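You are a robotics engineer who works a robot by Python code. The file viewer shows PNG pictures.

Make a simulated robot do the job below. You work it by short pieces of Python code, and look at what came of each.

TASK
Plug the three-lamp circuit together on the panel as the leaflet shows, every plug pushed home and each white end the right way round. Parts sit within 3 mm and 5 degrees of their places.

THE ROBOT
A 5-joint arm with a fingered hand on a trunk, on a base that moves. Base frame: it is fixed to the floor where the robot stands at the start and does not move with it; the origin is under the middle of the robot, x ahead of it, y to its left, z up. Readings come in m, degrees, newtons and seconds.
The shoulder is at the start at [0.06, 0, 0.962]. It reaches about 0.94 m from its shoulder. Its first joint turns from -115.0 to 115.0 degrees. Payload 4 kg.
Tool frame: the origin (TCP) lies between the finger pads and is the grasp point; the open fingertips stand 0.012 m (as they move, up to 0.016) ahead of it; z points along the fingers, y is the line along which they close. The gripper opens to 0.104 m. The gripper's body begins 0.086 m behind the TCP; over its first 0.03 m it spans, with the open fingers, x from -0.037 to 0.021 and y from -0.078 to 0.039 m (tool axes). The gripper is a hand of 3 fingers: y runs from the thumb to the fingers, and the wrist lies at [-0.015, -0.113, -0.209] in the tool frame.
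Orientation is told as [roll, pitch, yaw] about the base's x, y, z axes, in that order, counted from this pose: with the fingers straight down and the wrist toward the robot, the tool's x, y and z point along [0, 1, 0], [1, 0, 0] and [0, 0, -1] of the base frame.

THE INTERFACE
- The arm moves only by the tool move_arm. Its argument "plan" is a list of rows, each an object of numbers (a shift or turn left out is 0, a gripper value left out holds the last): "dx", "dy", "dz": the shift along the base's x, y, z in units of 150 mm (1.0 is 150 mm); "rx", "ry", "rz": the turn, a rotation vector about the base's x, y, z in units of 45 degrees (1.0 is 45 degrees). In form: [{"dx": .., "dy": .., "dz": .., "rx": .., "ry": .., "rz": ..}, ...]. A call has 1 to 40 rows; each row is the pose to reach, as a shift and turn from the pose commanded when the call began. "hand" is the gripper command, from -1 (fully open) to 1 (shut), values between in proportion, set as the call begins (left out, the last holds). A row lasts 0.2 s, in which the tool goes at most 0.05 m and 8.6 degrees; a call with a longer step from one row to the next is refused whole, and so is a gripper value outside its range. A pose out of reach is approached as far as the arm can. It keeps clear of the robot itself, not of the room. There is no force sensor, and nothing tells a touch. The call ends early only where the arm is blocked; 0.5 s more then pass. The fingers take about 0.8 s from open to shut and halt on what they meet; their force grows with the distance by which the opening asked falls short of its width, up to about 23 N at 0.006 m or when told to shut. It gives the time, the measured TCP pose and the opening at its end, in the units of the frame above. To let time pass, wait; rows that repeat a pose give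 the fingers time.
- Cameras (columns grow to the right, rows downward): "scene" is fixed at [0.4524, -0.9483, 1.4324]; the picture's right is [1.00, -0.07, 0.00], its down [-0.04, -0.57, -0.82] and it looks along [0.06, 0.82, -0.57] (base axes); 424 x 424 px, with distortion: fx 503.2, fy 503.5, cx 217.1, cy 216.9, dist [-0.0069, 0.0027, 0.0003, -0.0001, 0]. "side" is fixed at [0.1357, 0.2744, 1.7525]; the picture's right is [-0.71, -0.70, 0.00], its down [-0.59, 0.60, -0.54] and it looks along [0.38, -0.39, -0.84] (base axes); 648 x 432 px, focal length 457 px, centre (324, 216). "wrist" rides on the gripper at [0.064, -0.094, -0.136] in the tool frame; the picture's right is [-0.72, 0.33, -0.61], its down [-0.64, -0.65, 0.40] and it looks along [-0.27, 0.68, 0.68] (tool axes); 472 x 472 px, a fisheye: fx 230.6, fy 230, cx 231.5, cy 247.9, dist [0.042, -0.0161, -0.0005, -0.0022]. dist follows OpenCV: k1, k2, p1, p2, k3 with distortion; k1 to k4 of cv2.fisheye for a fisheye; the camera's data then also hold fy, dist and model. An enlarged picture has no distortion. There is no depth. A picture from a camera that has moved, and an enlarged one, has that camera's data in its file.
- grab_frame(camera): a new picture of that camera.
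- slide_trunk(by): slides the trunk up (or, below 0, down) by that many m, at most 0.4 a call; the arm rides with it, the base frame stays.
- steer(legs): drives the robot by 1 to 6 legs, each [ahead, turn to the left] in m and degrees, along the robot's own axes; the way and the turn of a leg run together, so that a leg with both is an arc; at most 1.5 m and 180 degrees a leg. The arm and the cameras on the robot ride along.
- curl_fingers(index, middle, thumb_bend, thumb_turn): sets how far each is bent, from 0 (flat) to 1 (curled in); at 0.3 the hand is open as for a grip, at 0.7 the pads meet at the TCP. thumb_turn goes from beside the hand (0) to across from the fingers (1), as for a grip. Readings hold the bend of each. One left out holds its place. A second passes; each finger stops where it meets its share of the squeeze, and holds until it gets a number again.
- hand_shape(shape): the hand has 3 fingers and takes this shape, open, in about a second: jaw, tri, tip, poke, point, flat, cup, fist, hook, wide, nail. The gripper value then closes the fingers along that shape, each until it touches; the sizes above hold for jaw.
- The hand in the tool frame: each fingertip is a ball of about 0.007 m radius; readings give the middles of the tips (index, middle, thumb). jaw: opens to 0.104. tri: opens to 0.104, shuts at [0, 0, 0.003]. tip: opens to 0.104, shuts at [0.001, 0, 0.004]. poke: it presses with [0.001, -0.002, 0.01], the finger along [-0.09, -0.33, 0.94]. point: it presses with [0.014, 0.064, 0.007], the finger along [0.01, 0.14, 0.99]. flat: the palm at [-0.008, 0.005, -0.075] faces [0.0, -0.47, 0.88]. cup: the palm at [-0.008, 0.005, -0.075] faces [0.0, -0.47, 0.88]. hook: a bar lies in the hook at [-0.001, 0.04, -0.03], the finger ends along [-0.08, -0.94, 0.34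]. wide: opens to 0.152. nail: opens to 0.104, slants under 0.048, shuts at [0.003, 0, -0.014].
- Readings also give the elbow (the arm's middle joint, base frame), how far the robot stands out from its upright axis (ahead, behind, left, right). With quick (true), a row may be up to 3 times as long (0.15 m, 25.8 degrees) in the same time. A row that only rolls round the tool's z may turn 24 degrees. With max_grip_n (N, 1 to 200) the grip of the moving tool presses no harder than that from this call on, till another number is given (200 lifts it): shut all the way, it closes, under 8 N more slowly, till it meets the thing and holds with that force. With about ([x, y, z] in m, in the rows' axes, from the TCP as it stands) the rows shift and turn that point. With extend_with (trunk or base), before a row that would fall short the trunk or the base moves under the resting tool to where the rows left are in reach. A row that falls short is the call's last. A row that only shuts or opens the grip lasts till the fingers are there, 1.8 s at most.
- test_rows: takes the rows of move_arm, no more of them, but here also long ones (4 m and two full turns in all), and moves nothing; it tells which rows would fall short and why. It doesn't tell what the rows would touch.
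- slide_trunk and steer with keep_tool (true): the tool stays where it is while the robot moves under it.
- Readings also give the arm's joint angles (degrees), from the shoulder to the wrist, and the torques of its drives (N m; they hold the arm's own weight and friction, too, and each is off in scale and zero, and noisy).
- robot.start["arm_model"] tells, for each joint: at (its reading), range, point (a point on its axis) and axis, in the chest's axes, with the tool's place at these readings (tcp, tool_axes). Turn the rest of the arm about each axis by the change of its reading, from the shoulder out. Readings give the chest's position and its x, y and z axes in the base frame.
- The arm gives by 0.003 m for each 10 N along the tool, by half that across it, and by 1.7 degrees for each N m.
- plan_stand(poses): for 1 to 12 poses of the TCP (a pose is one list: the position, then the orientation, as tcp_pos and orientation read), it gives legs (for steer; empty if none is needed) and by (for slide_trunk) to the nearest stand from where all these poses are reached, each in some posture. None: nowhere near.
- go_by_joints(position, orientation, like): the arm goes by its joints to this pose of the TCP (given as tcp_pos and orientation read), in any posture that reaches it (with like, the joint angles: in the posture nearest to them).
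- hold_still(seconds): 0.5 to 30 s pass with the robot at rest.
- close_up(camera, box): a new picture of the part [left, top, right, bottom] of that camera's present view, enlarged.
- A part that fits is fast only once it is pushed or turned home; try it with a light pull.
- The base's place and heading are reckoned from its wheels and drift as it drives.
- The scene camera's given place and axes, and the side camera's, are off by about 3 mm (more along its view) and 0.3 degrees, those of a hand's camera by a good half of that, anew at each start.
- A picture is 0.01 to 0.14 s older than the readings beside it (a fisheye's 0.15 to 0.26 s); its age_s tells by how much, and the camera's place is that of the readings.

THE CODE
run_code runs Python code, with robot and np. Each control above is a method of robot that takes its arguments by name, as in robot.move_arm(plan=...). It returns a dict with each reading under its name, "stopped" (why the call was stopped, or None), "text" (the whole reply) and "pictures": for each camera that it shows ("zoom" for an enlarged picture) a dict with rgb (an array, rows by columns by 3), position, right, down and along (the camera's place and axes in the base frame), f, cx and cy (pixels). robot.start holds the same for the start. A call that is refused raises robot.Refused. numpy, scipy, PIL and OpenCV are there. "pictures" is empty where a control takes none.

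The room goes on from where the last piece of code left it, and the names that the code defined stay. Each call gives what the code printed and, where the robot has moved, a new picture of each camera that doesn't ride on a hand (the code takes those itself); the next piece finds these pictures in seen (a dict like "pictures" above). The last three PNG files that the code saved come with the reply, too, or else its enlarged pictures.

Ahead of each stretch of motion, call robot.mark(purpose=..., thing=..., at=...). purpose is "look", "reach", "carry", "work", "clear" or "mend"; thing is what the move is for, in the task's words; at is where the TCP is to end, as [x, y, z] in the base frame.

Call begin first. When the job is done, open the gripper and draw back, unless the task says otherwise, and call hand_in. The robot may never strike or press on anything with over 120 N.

Request:
begin()

```text
The code runs in /workdir/runs/start0.
clock: 0.0
tcp_pos: [0.3093, -0.5719, 1.0205]
orientation: [0.4, -0.1, -68.4]
grip_width: 0.1038
shape: jaw
bend: [0.3, 0.3, 0.3, 0.97]
fingertips: [[0.0059, 0.0581, 0.0031], [-0.0108, 0.0588, 0.0039], [0.0, -0.059, 0.0019]]
joint angles: [67.8, 20.8, 0.0, 81.7, 0.0, 40.5, 0.7]
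joint torques: [1.49, -17.51, 1.5, -7.79, -0.2, -0.91, -0.06]
elbow: [0.1165, -0.1446, 1.2661]
trunk travel left (down, up): [-0.475, 0.515]
robot x, y, heading: [0.0018, -0.0014, 0.2]
stands out: [0.346, 0.286, 0.326, 0.649]
chest position: [-0.0004, -0.0009, 0.9668]
chest axes: [[1.0, 0.0, 0.0], [0.0, 1.0, 0.0001], [0.0, -0.0001, 1.0]]
at 0 s; pictures: scene, side
```

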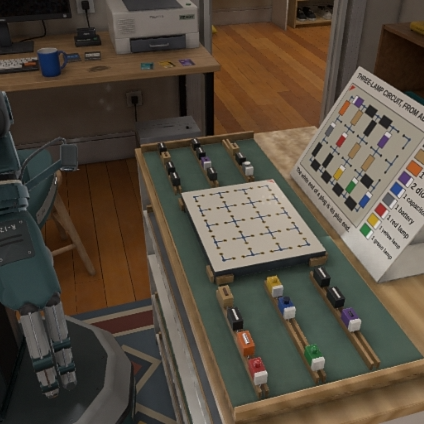

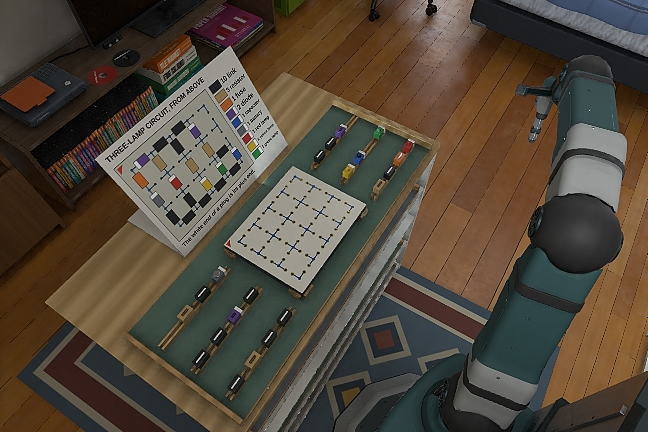

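```python
import pprint
print(robot.start.keys())
pprint.pprint(robot.start['arm_model'])
for c,p in robot.start['pictures'].items():
    print(c,{k:v for k,v in p.items() if k!='rgb'})
r=robot.close_up(camera='side',box=[95,40,295,260])
print(r['text'])
print({k:v for k,v in r['pictures']['zoom'].items() if k!='rgb'}, r['pictures']['zoom']['rgb'].shape)
r=robot.close_up(camera='scene',box=[285,60,424,290])
```

```text
dict_keys(['stopped', 'text', 'clock', 'tcp_pos', 'orientation', 'grip_width', 'shape', 'bend', 'fingertips', 'joint angles', 'joint torques', 'elbow', 'trunk travel left (down, up)', 'robot x, y, heading', 'stands out', 'chest position', 'chest axes', 'pictures', 'arm_model'])
{'at': [67.84, 20.8, 0.0, 81.7, 0.0, 40.51, 0.74],
 'axis': [[0.0, -0.0001, -1.0],
          [0.9261, 0.3772, 0.0],
          [0.0, 0.0, 0.0],
          [0.9261, 0.3772, 0.0],
          [0.0, 0.0, 0.0],
          [0.9261, 0.3772, 0.0],
          [0.227, -0.5574, -0.7986]],
 'point': [[0.06, 0.0001, -0.1039],
           [0.06, 0.0001, -0.0039],
           [0.0736, -0.0334, 0.0912],
           [0.1186, -0.1439, 0.3],
           [0.1635, -0.254, 0.312],
           [0.2523, -0.472, 0.2598],
           [0.2682, -0.5111, 0.2039]],
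 'range': [[-112.0, 112.0],
           [-18.0, 155.0],
           [0.0, 0.0],
           [2.0, 147.0],
           [0.0, 0.0],
           [-115.0, 115.0],
           [-172.0, 172.0]],
 'slides': [False, False, False, False, False, False, False],
 'tcp': [0.3095, -0.5714, 0.0507],
 'tool_axes': [[0.93, 0.3676, 0.0078],
               [0.3676, -0.93, -0.0001],
               [0.0072, 0.0029, -1.0]]}
scene {'position': array([ 0.4524, -0.9483,  1.4324]), 'right': array([ 0.9972, -0.0748,  0.    ]), 'down': array([-0.0425, -0.5659, -0.8234]), 'along': array([ 0.0616,  0.8211, -0.5675]), 'f': 503.2, 'cx': 217.1, 'cy': 216.9, 'fy': 503.5, 'dist': array([-0.0069,  0.0027,  0.0003, -0.0001,  0.    ]), 'model': 'radial', 'age_s': 0.085}
wrist {'position': array([ 0.3334, -0.46  ,  1.156 ]), 'right': array([-0.5528, -0.5716,  0.6064]), 'down': array([-0.8333,  0.3728, -0.4082]), 'along': array([ 0.0072, -0.731 , -0.6824]), 'f': 230.6, 'cx': 231.5, 'cy': 247.9, 'fy': 230.0, 'dist': array([ 0.042 , -0.0161, -0.0005, -0.0022]), 'model': 'fisheye', 'age_s': 0.18}
side {'position': array([0.1357, 0.2744, 1.7525]), 'right': array([-0.7136, -0.7006,  0.    ]), 'down': array([-0.5894,  0.6003, -0.5406]), 'along': array([ 0.3787, -0.3857, -0.8413]), 'f': 457.3, 'cx': 324.0, 'cy': 216.0, 'age_s': 0.078}
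1.96 times; it has an f, cx and cy of its own
{'position': array([0.1357, 0.2744, 1.7525]), 'right': array([-0.7136, -0.7006,  0.    ]), 'down': array([-0.5894,  0.6003, -0.5406]), 'along': array([ 0.3787, -0.3857, -0.8413]), 'f': 898.0, 'cx': 577.3, 'cy': 345.6, 'age_s': 0.078} (432, 648, 3)
at 0 s; pictures: 002_zoom.png, 003_zoom.png
```

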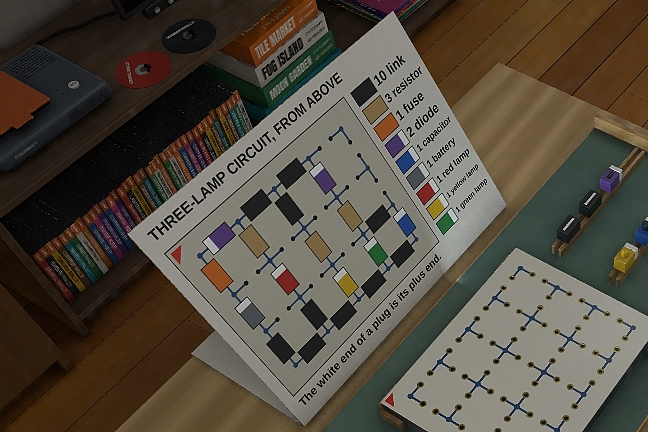

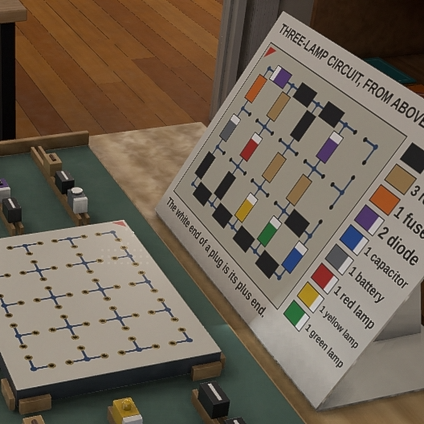

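```python
from PIL import Image
import cv2
Z={}
def zoom(name,cam,box):
    r=robot.close_up(camera=cam,box=box)
    Z[name]=r['pictures']['zoom']
    return Z[name]
def save(name,img,s=1):
    im=Image.fromarray(np.ascontiguousarray(img))
    if s!=1: im=im.resize((int(im.width*s),int(im.height*s)),Image.LANCZOS)
    im.save(name+'.png')
zoom('leaf','side',[110,80,272,250]); save('leaf',Z['leaf']['rgb'],2)
zoom('panel','side',[200,160,400,300]); save('panel',Z['panel']['rgb'],2)
zoom('panel_sc','scene',[175,145,335,305]); save('panel_sc',Z['panel_sc']['rgb'],2)
```

```text
at 0 s; pictures: leaf.png, panel.png, panel_sc.png
```

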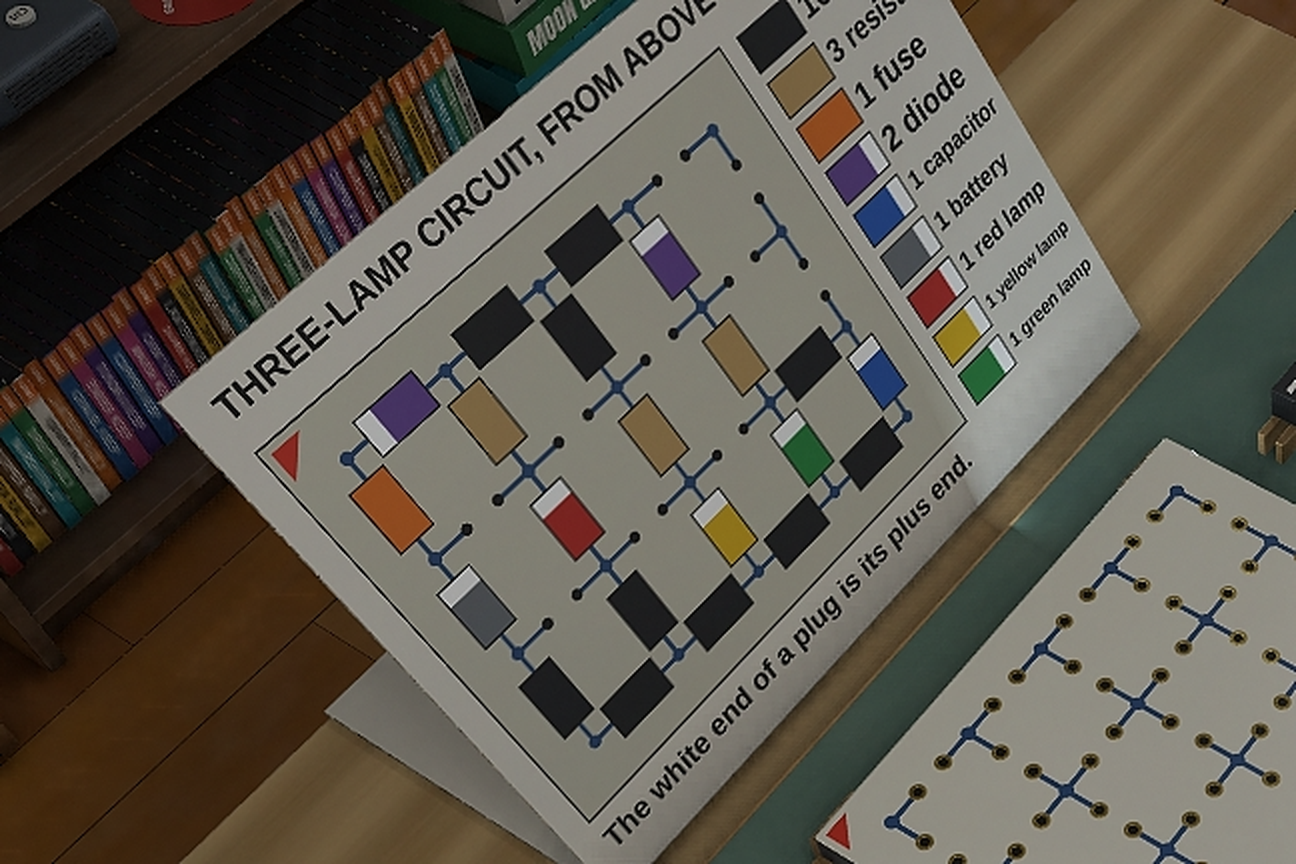

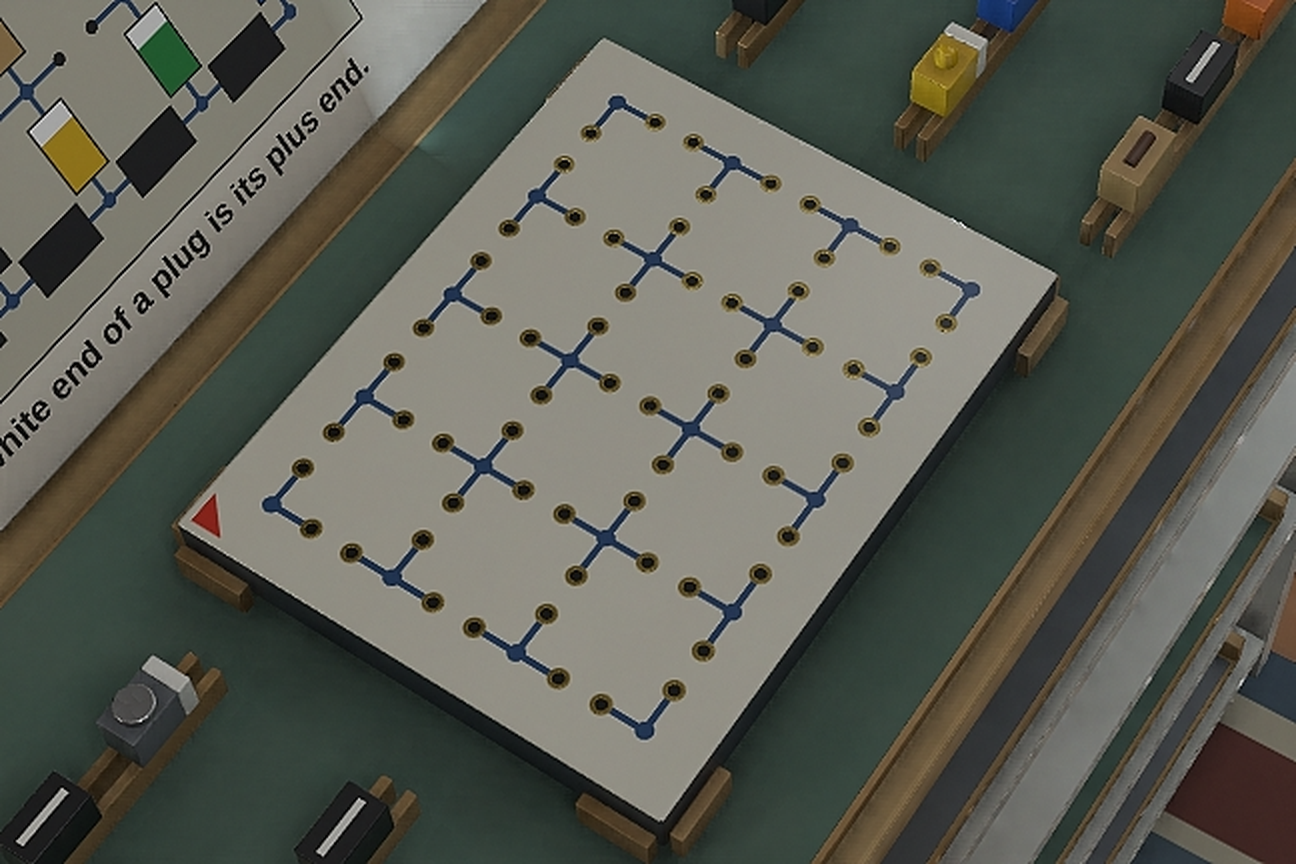

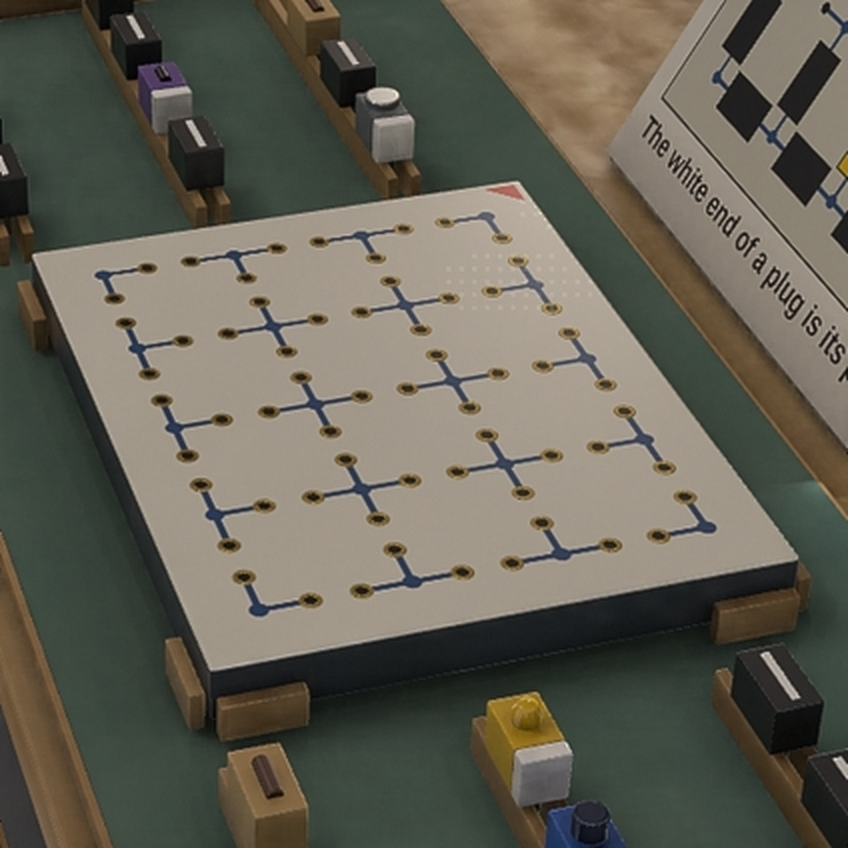

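```python
zoom('rackL','side',[140,255,320,410]); save('rackL',Z['rackL']['rgb'],2)
zoom('rackR','side',[295,105,445,215]); save('rackR',Z['rackR']['rgb'],2)
zoom('rackR_sc','scene',[205,250,395,400]); save('rackR_sc',Z['rackR_sc']['rgb'],2.5)
zoom('rackL_sc','scene',[150,115,270,205]);
```

```text
at 0 s; pictures: rackL.png, rackR.png, rackR_sc.png
```

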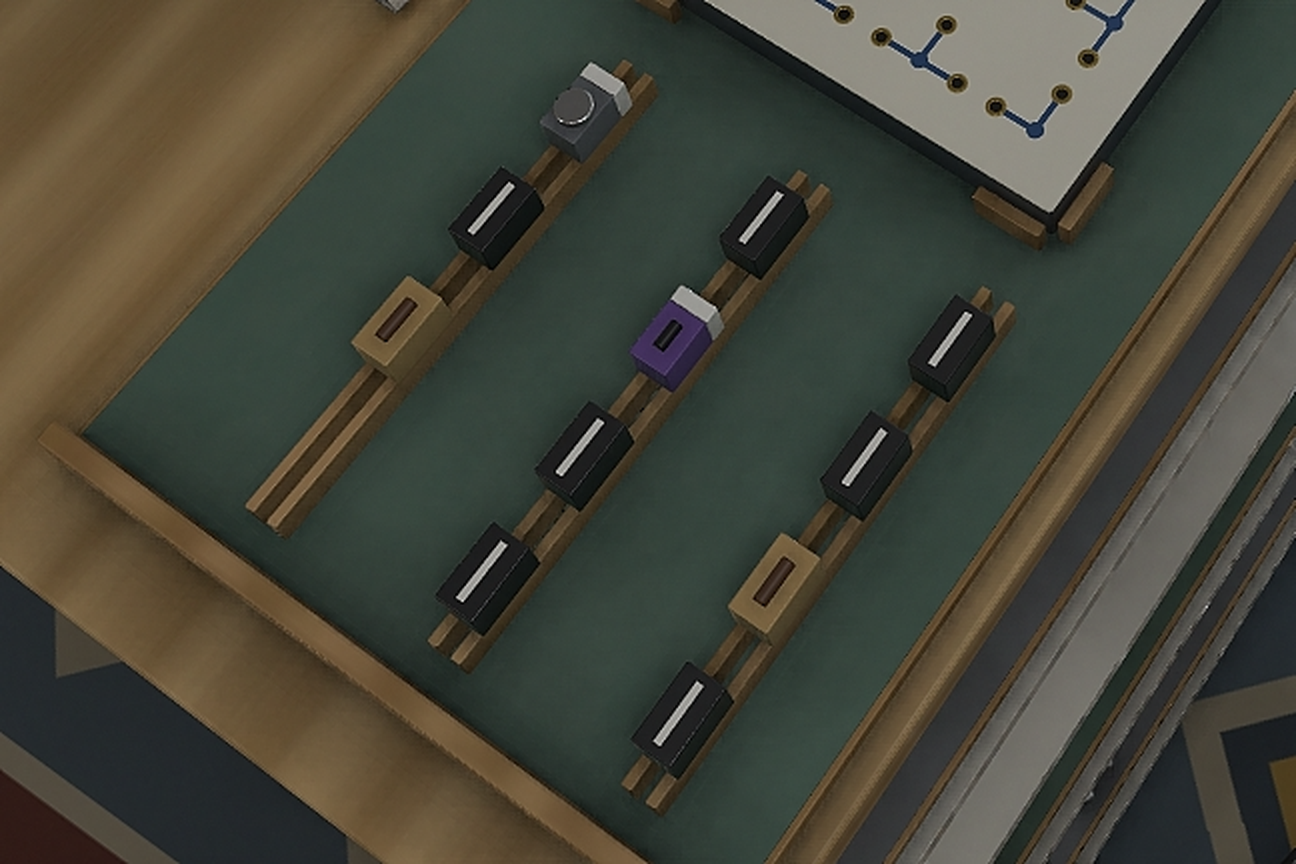

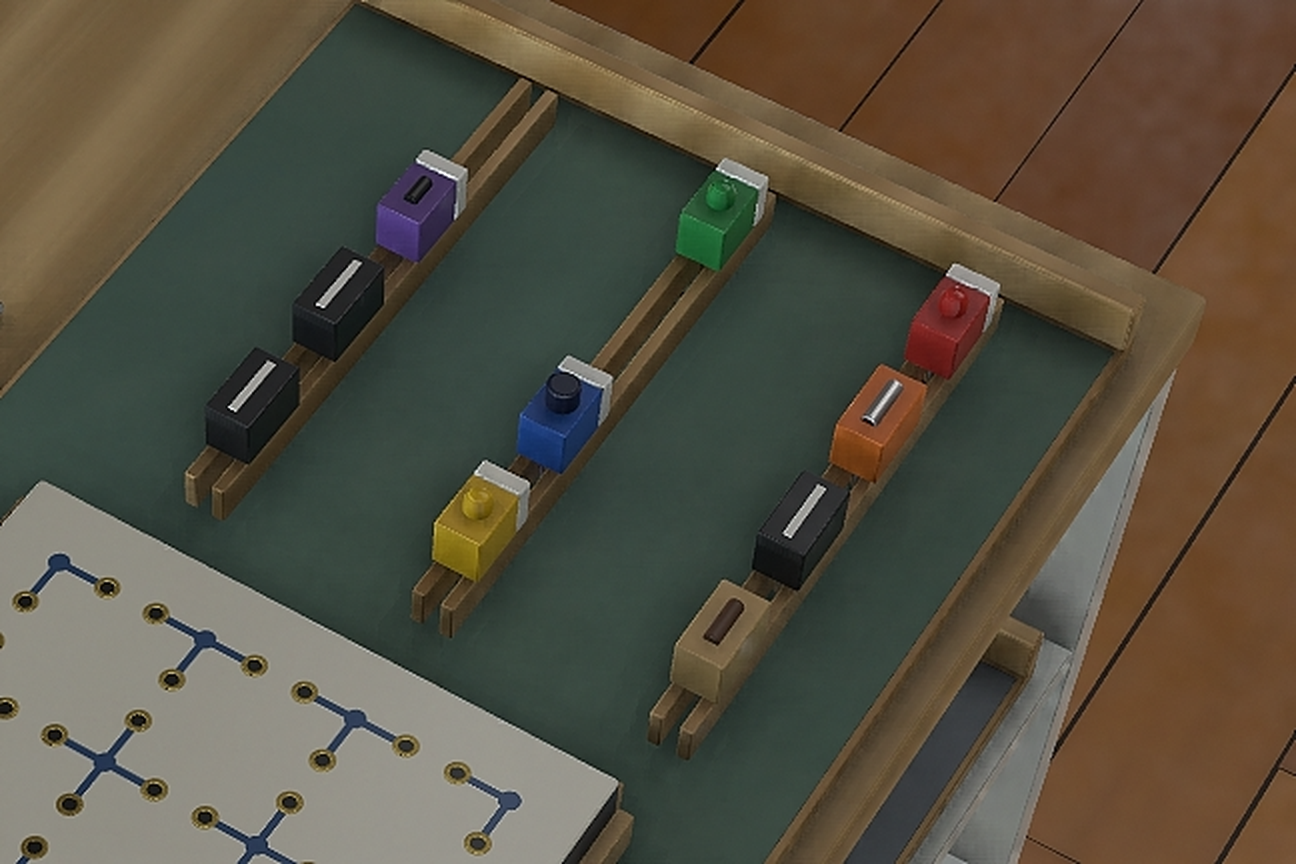

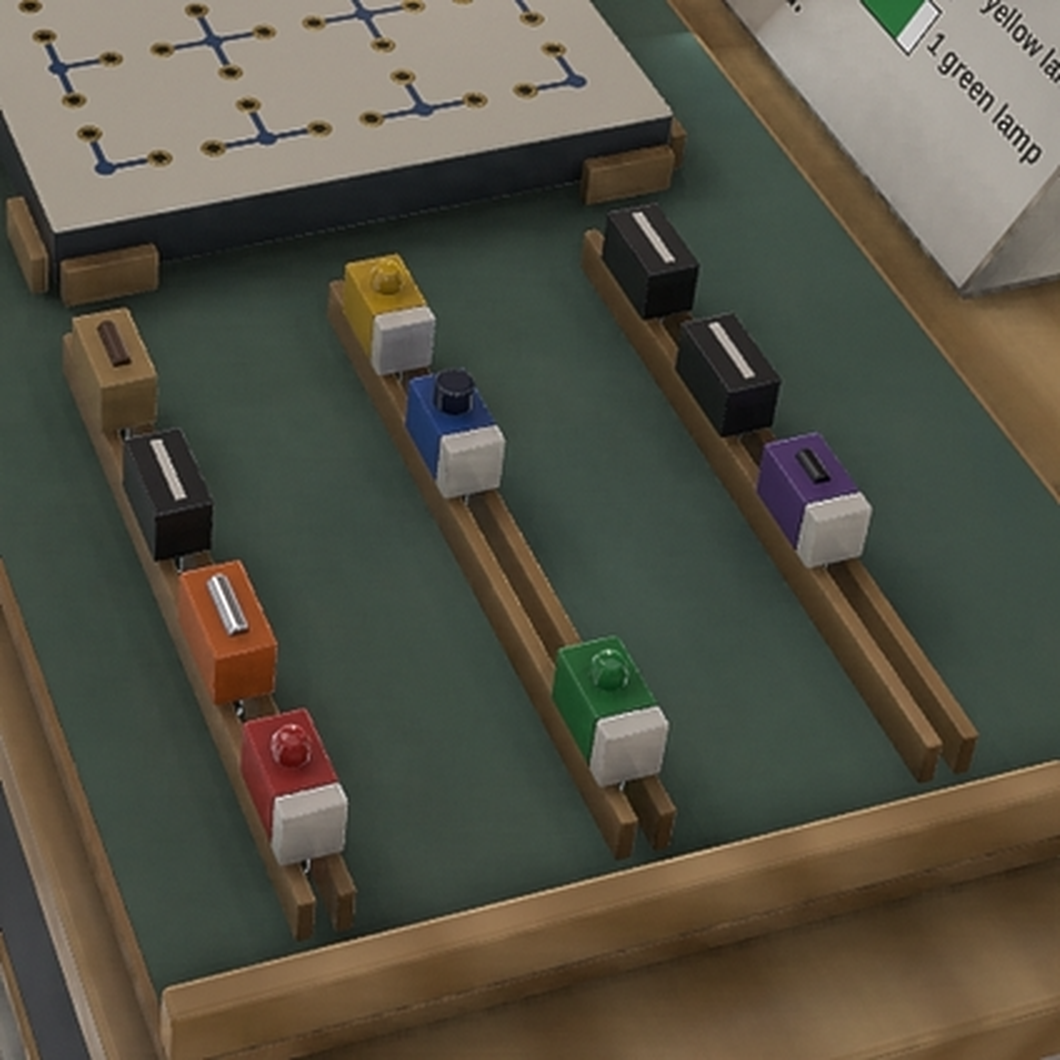

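```python
zoom('hand_sc','scene',[0,280,125,405]); save('hand_sc',Z['hand_sc']['rgb'],2)
zoom('hand_si','side',[490,60,610,150]); save('hand_si',Z['hand_si']['rgb'],2)
r=robot.grab_frame(camera='wrist'); save('wr',r['pictures']['wrist']['rgb'],2)
print(r['text'])
```

```text
taken
at 0 s; pictures: hand_sc.png, hand_si.png, wr.png
```

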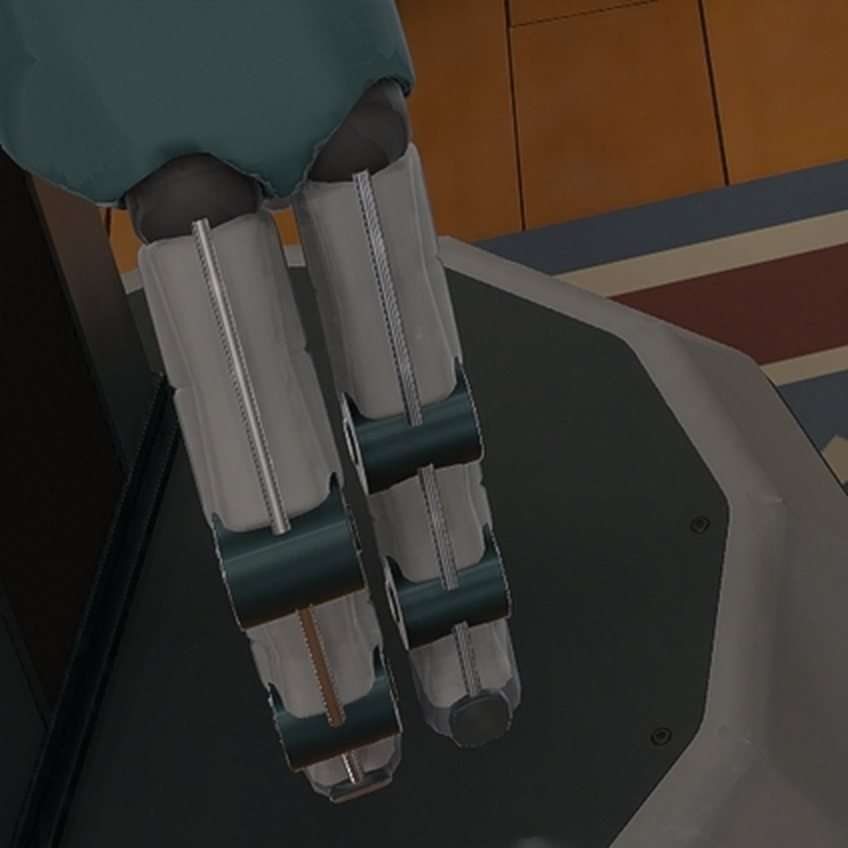

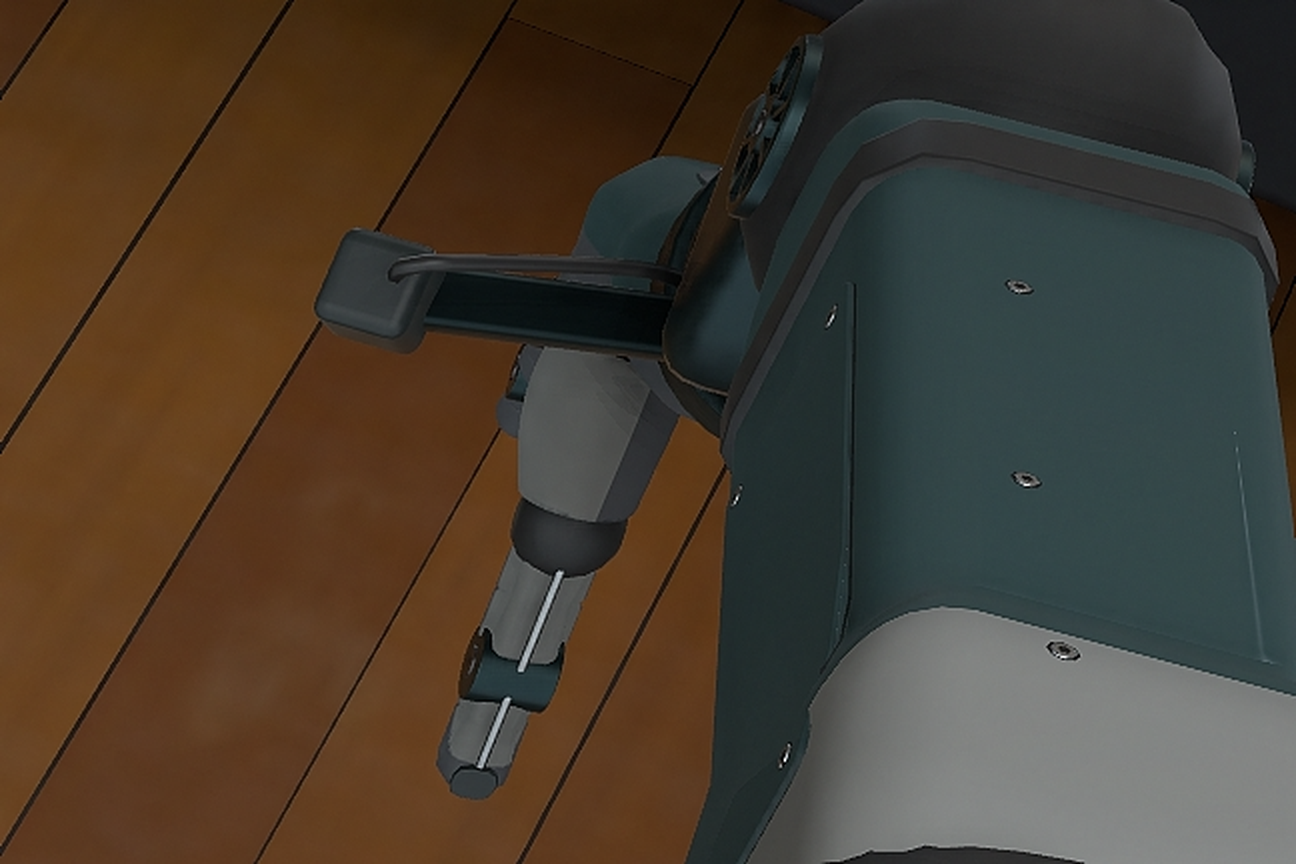

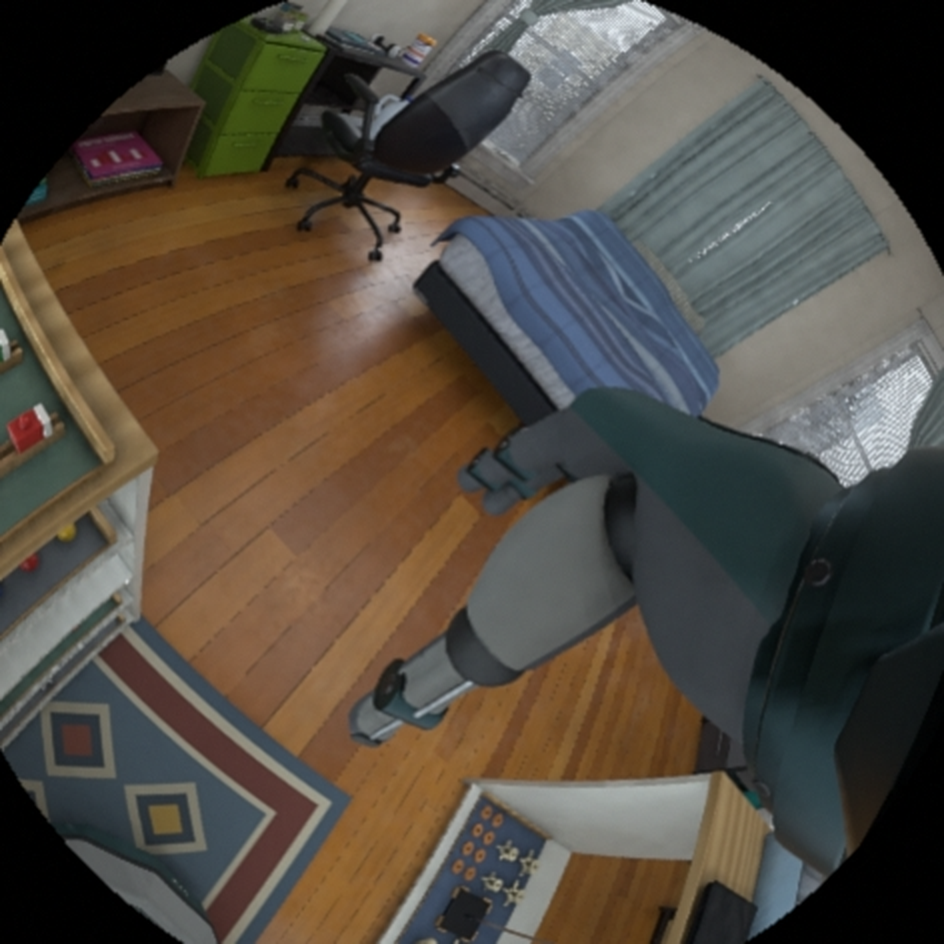

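```python
from scipy.spatial.transform import Rotation as Rot
from scipy.optimize import least_squares
np.set_printoptions(precision=4,suppress=True,linewidth=160)
def camR(p):
    R=np.array([p['right'],p['down'],p['along']],float)
    u,s,vt=np.linalg.svd(R); return u@vt
def ray(p,uv):
    uv=np.atleast_2d(np.array(uv,float))
    x=(uv[:,0]-p['cx'])/p['f']; y=(uv[:,1]-p['cy'])/p.get('fy',p['f'])
    if p.get('model')=='fisheye':
        td=np.hypot(x,y); t=td.copy(); k=p['dist']
        for _ in range(20): t=td/(1+k[0]*t**2+k[1]*t**4+k[2]*t**6+k[3]*t**8)
        d=np.c_[np.sin(t)*x/np.maximum(td,1e-9),np.sin(t)*y/np.maximum(td,1e-9),np.cos(t)]
    else:
        d=np.c_[x,y,np.ones(len(x))]
    d=d@camR(p); return d/np.linalg.norm(d,axis=1)[:,None]
def proj(p,X):
    X=np.atleast_2d(np.array(X,float)); c=(X-p['position'])@camR(p).T
    if p.get('model')=='fisheye':
        r=np.hypot(c[:,0],c[:,1]); t=np.arctan2(r,c[:,2]); k=p['dist']
        td=t*(1+k[0]*t**2+k[1]*t**4+k[2]*t**6+k[3]*t**8)
        x=td*c[:,0]/np.maximum(r,1e-12); y=td*c[:,1]/np.maximum(r,1e-12)
    else:
        x=c[:,0]/c[:,2]; y=c[:,1]/c[:,2]
    return np.c_[p['cx']+p['f']*x,p['cy']+p.get('fy',p['f'])*y]
def onz(p,uv,z):
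    d=ray(p,uv); t=(z-p['position'][2])/d[:,2]; return p['position']+d*t[:,None]
def tri(obs):
    A=np.zeros((3,3));b=np.zeros(3)
    for p,uv in obs:
        d=ray(p,uv)[0]; M=np.eye(3)-np.outer(d,d); A+=M; b+=M@p['position']
    X=np.linalg.solve(A,b)
    return X,[np.linalg.norm(np.cross(X-p['position'],ray(p,uv)[0])) for p,uv in obs]
for k in ['panel','panel_sc']: print({a:b for a,b in Z[k].items() if a!='rgb'})
pairs=[((271,504),(487,217)),((617,103),(709,527)),((971,290),(259,610)),((644,731),(103,275))]
C=[]
for a,b in pairs:
    X,e=tri([(Z['panel'],np.array(a)/2-0.25),(Z['panel_sc'],np.array(b)/2-0.25)]); print(X,np.array(e)); C.append(X)
C=np.array(C)
print(np.linalg.norm(C[1]-C[0])/4,np.linalg.norm(C[2]-C[1])/3,np.linalg.norm(C[3]-C[2])/4,np.linalg.norm(C[0]-C[3])/3)
```

```text
{'position': array([0.1357, 0.2744, 1.7525]), 'right': array([-0.7136, -0.7006,  0.    ]), 'down': array([-0.5894,  0.6003, -0.5406]), 'along': array([ 0.3787, -0.3857, -0.8413]), 'f': 1411.2, 'cx': 398.1, 'cy': 172.8, 'age_s': 0.078}
{'position': array([ 0.4524, -0.9483,  1.4324]), 'right': array([ 0.9972, -0.0748,  0.    ]), 'down': array([-0.0425, -0.5659, -0.8234]), 'along': array([ 0.0616,  0.8211, -0.5675]), 'f': 1332.9, 'cx': 111.4, 'cy': 190.5, 'age_s': 0.085}
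[0.642  0.04   0.8307] [0. 0.]
[ 0.6892 -0.1827  0.8281] [0.0009 0.0009]
[ 0.5207 -0.2166  0.8276] [0.0007 0.0007]
[0.4741 0.0063 0.8304] [0.0011 0.0011]
0.05689305484834479 0.05730430955683966 0.056933387373984644 0.05709806427492836
at 0 s; pictures: none, as the robot has not moved
```

```python
S0={c:robot.start['pictures'][c] for c in ['scene','side']}
PITCH=0.057
# panel frame: u along leaflet-right (about -y), v along leaflet-up (about +x); origin in the middle
def panelpts(par,uv,h=0):
    cx,cy,cz,ang=par; a=np.radians(ang)
    ex=np.array([np.cos(a),np.sin(a),0]); ey=np.array([-np.sin(a),np.cos(a),0])
    uv=np.atleast_2d(uv)
    return np.array([cx,cy,cz+h])+uv[:,:1]*ex+uv[:,1:2]*ey
def node(i,j): return np.array([(1.5-j)*PITCH,(2-i)*PITCH])  # panel x (away from robot), panel y (left)
holes=[]
for i in range(5):
    for j in range(4):
        if i<4: holes+= [node(i,j)+[0,-0.019],node(i,j)+[0,-0.038]]
        if j<3: holes+= [node(i,j)+[-0.019,0],node(i,j)+[-0.038,0]]
holes=np.array(holes)
par0=[*C.mean(0),11.6]
def zoom_at(cam,X,half=None,base=None):
    p=base or S0[cam]; c=proj(p,X)[0]
    H,W=p['rgb'].shape[:2]
    hw,hh=(W/12,H/12) if half is None else (half*W/H,half)
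    box=[c[0]-hw,c[1]-hh,c[0]+hw,c[1]+hh]
    sx=max(0,-box[0])-max(0,box[2]-W); sy=max(0,-box[1])-max(0,box[3]-H)
    box=[box[0]+sx,box[1]+sy,box[2]+sx,box[3]+sy]
    return robot.close_up(camera=cam,box=[float(round(b,1)) for b in box])['pictures']['zoom']
def rectify(p,par,h,x0,x1,y0,y1,res):
    # picture from above: up = panel +x, left = panel +y
    xs=np.arange(x1,x0,-res); ys=np.arange(y1,y0,-res)
    XX,YY=np.meshgrid(xs,ys,indexing='ij')
    uv=proj(p,panelpts(par,np.c_[XX.ravel(),YY.ravel()],h)).astype(np.float32).reshape(*XX.shape,2)
    return cv2.remap(p['rgb'],uv[...,0],uv[...,1],cv2.INTER_CUBIC),xs,ys
tiles={'side':[],'scene':[]}
for cam in tiles:
    for a in [-0.057,0,0.057]:
        for b in [-0.08,0,0.08]:
            tiles[cam].append(zoom_at(cam,panelpts(par0,[a,b])))
print({a:b for a,b in tiles['side'][0].items() if a!='rgb'})
save('t1',tiles['side'][4]['rgb'],2); save('t2',tiles['scene'][4]['rgb'],2)
im,_,_=rectify(Z['panel'],par0,0,-0.12,0.12,-0.15,0.15,0.0003); save('t3',im)
```

```text
{'position': array([0.1357, 0.2744, 1.7525]), 'right': array([-0.7136, -0.7006,  0.    ]), 'down': array([-0.5894,  0.6003, -0.5406]), 'along': array([ 0.3787, -0.3857, -0.8413]), 'f': 2744.0, 'cx': 256.2, 'cy': 245.4, 'age_s': 0.078}
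at 0 s; pictures: t1.png, t2.png, t3.png
```

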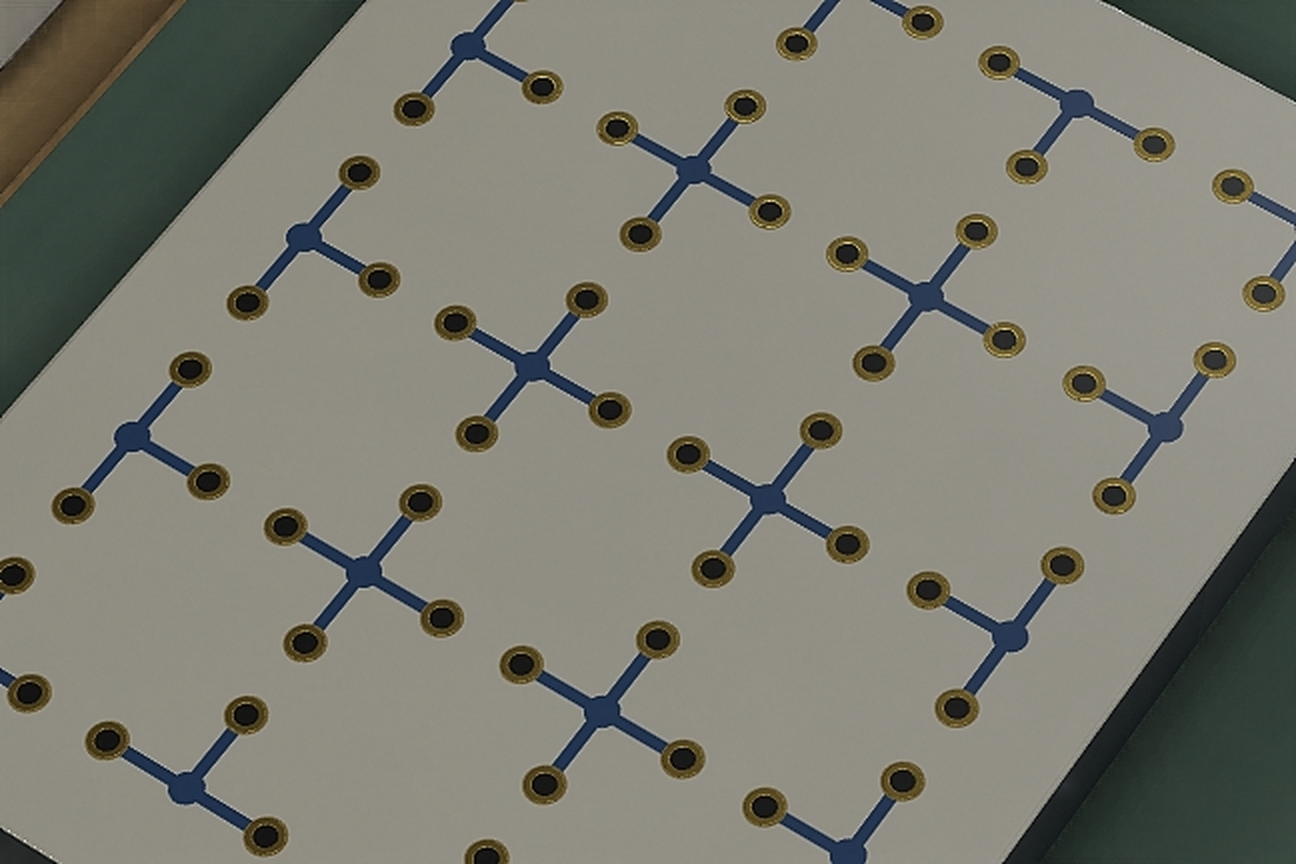

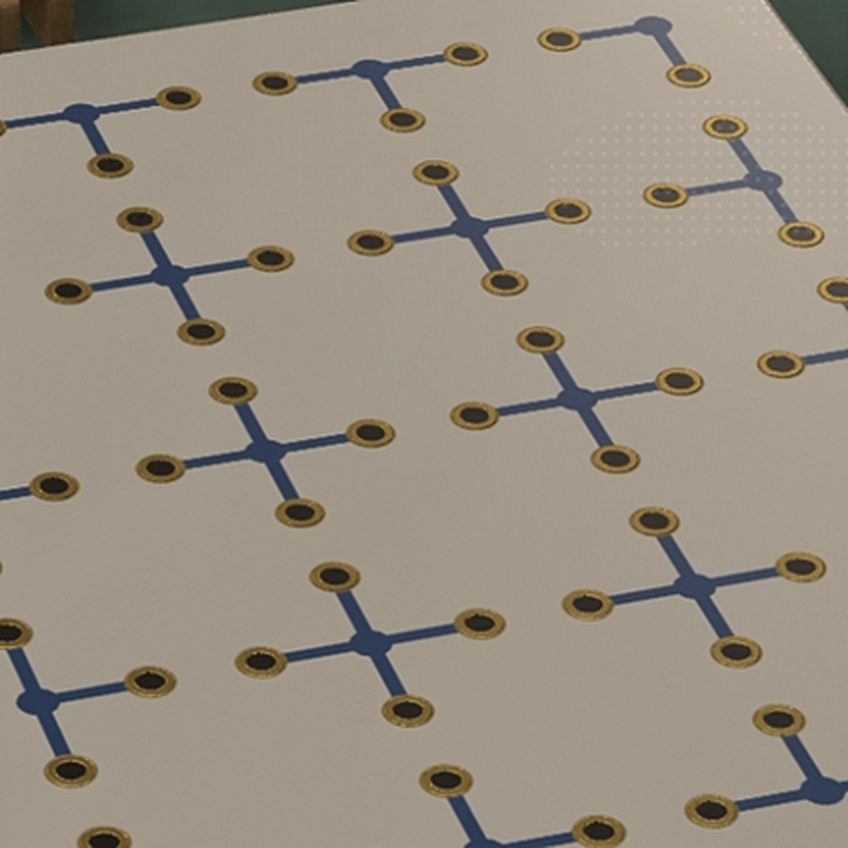

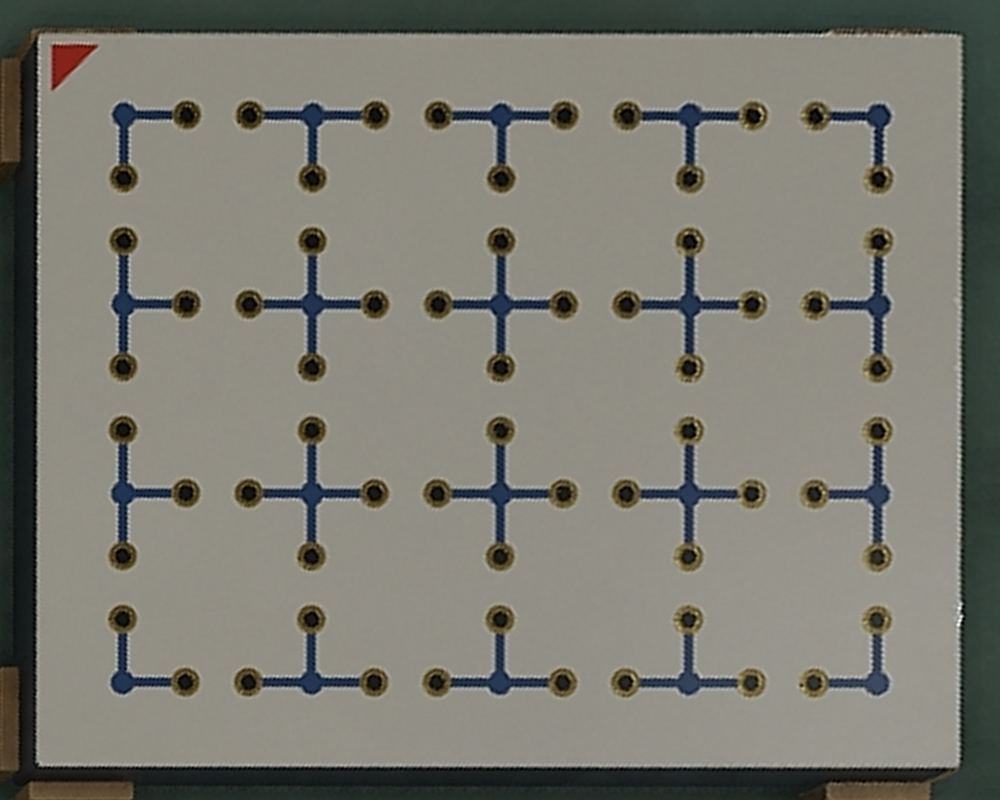

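```python
def patch(p,par,c,h=0,half=0.007,res=0.0001):
    return rectify(p,par,h,c[0]-half,c[0]+half,c[1]-half,c[1]+half,res)
def find_hole(p,par,c):
    uv=proj(p,panelpts(par,c))[0]; H,W=p['rgb'].shape[:2]
    if not(25<uv[0]<W-25 and 25<uv[1]<H-25): return None
    im,xs,ys=patch(p,par,c)
    g=cv2.GaussianBlur(im[...,0].astype(np.float32),(0,0),2)
    # the dark middle inside the gold ring
    yy,xx=np.mgrid[-40:41,-40:41]; rr=np.hypot(yy,xx)
    T=np.where(rr<21,-1.0,np.where(rr<36,0.52,0)).astype(np.float32); T=cv2.GaussianBlur(T,(0,0),2)
    gy=cv2.GaussianBlur((im[...,0].astype(np.float32)-im[...,2]),(0,0),2)
    m=cv2.filter2D(gy,-1,T)+0.5*cv2.filter2D(g,-1,T)
    m[:35]=m[-35:]=-1e9; m[:,:35]=m[:,-35:]=-1e9
    a,b=np.unravel_index(m.argmax(),m.shape)
    return proj(p,panelpts(par,[xs[a],ys[b]]))[0]
obs=[]
for cam in tiles:
    for t in tiles[cam]:
        for h in holes:
            uv=find_hole(t,par0,h)
            if uv is not None: obs.append((cam,t,h,uv))
print(len(obs))
def corr(p,d):
    q=dict(p); R=Rot.from_rotvec(d[3:]).as_matrix(); M=camR(p)@R.T
    q['position']=np.array(p['position'])+d[:3]; q['right'],q['down'],q['along']=M; return q
def res(x):
    par=x[:4]; D={'side':x[4:10],'scene':x[10:16]}; out=[]
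    for cam in tiles:
        for t in tiles[cam]:
            o=[a for a in obs if a[1] is t]
            if not o: continue
            out.append(((proj(corr(t,D[cam]),panelpts(par,np.array([a[2] for a in o])))-np.array([a[3] for a in o]))/0.7).ravel())
    for cam in D: out+= [D[cam][:3]/0.003,D[cam][3:]/np.radians(0.25)]
    return np.concatenate(out)
s=least_squares(res,np.r_[par0,np.zeros(12)],loss='soft_l1',x_scale=np.r_[[1e-3]*3,0.1,[1e-3]*12])
print(s.x[:4],s.x[4:10],s.x[10:]); rr=res(s.x)[:-12]*0.7; print(rr.std(),np.abs(rr).max())
PAR=s.x[:4].copy(); DC={'side':s.x[4:10].copy(),'scene':s.x[10:16].copy()}
```

```text
538
[ 0.5818 -0.0956  0.8267 11.5699] [-0.0001 -0.0034  0.0045 -0.0019  0.0031  0.0006] [ 0.0001  0.0034 -0.0045 -0.0043  0.0009 -0.0028]
0.12521800170411976 0.44645923636574025
at 0 s; pictures: none, as the robot has not moved
```

```python
def zc(cam,X,half=None):
    return corr(zoom_at(cam,X,half),DC[cam])
X,e=tri([(Z['rackR'],np.array((477,500))/2),(Z['rackR_sc'],np.array((386,277))/2.5)]); print(X,e)
a=zc('side',X-[0,0,0.015],12); b=zc('scene',X-[0,0,0.015],24)
print(a['f'],b['f'])
X2,e=tri([(Z['rackR'],np.array((953,300))/2),(Z['rackR_sc'],np.array((291,745))/2.5)]); print(X2,e)
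c=zc('scene',X2-[0,0,0.015],24)
save('t1',a['rgb'],2); save('t2',b['rgb'],2); save('t3',c['rgb'],2)
```

```text
[ 0.6032 -0.2902  0.8382] [np.float64(0.0003683099702668369), np.float64(0.00036830997026697726)]
7317.4 4440.0
[ 0.5481 -0.4677  0.8356] [np.float64(0.0005409238971298864), np.float64(0.0005409238971298642)]
at 0 s; pictures: t1.png, t2.png, t3.png
```

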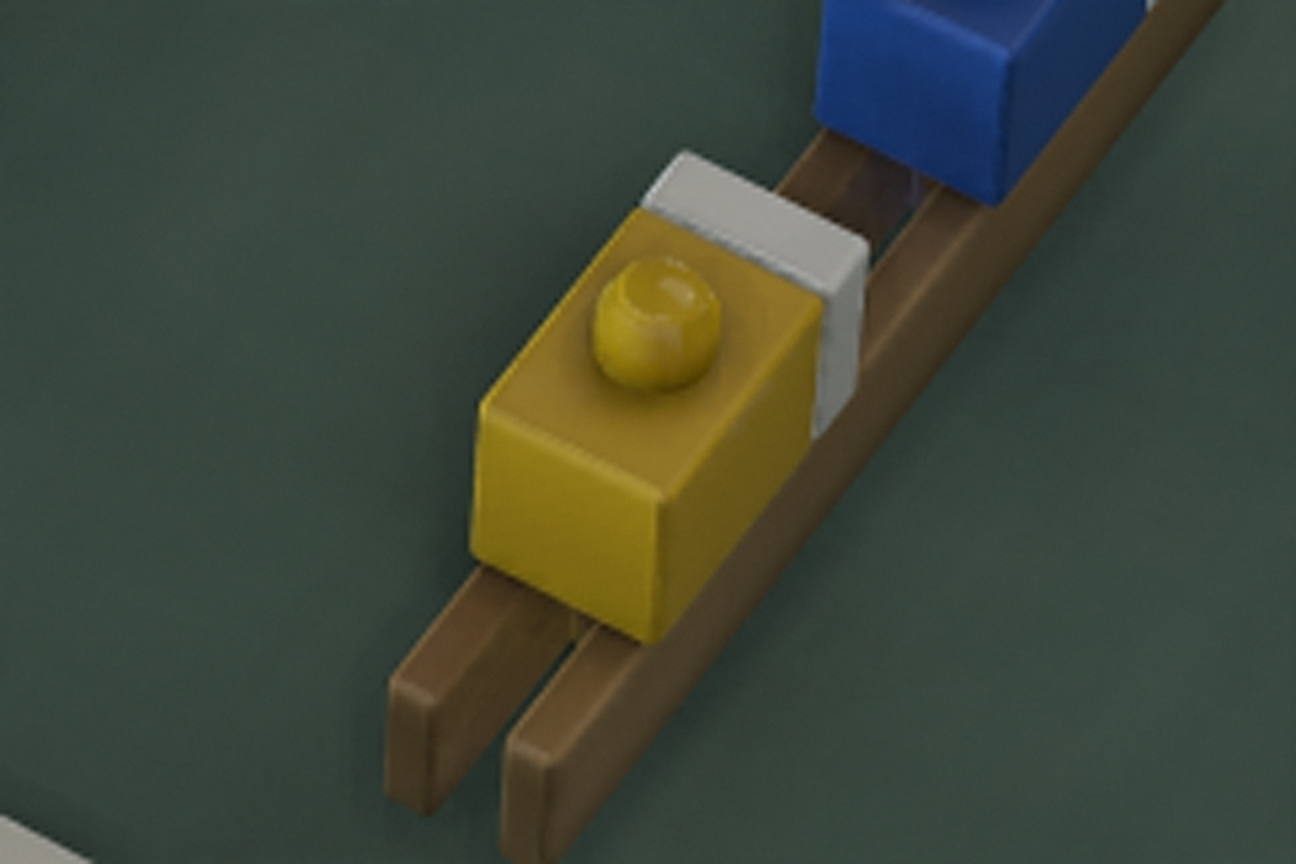

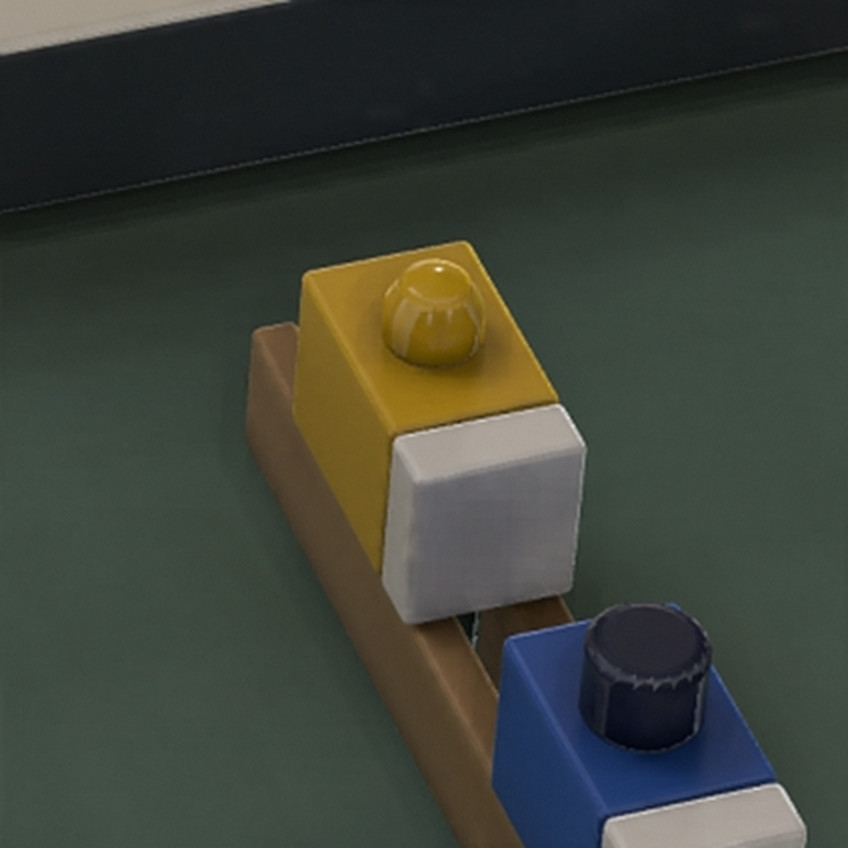

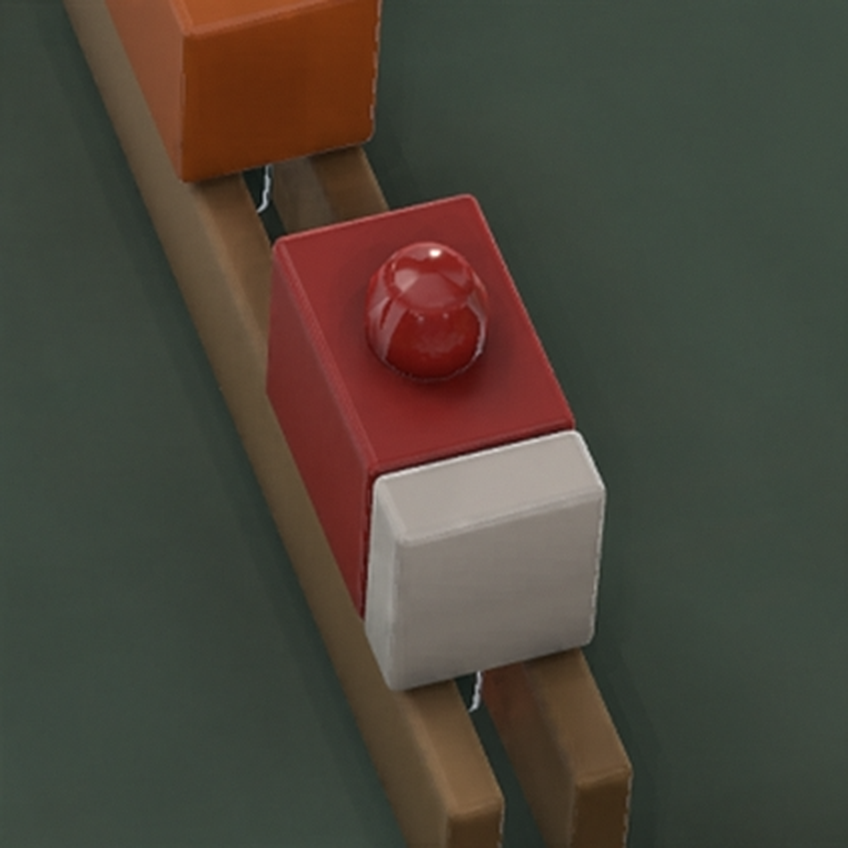

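```python
def topanel(X):
    a_=np.radians(PAR[3]); d=np.atleast_2d(X)-PAR[:3]
    return np.c_[d[:,0]*np.cos(a_)+d[:,1]*np.sin(a_),-d[:,0]*np.sin(a_)+d[:,1]*np.cos(a_),d[:,2]]
for pa,pb in [((481,402),(469,240)),((663,500),(302,272)),((684,148),(586,442)),((870,240),(412,482)),((655,648),(292,412)),((858,392),(407,626)),((550,766),(252,328)),((548,880),(246,437))]:
    X,e=tri([(a,np.array(pa)/2-.25),(b,np.array(pb)/2-.25)]); print(topanel(X)[0]*1000,np.round(e[0]*1000,2))
```

```text
[ -11.2707 -189.6389    7.7922] 0.17
[ -28.7294 -189.2154    7.5815] 0.04
[ -11.3791 -220.6279    8.0076] 0.22
[ -29.1549 -220.7869    7.6848] 0.17
[ -28.881  -189.1584  -11.3647] 0.2
[ -28.8912 -220.8809  -11.7305] 0.33
[ -27.7532 -175.0855  -12.4221] 0.06
[ -27.9338 -175.2227  -27.4834] 0.39
at 0 s; pictures: none, as the robot has not moved
```

```python
for k in ['rackL','rackR','panel','leaf']: Z[k+'_c']=corr(Z[k],DC['side'])
imL,xs,ysL=rectify(Z['rackL_c'],PAR,0.0078,-0.15,0.12,0.12,0.42,0.0003)
imR,xs,ysR=rectify(Z['rackR_c'],PAR,0.0078,-0.15,0.12,-0.42,-0.12,0.0003)
save('t1',imL); save('t2',imR)
```

```text
at 0 s; pictures: t1.png, t2.png
```

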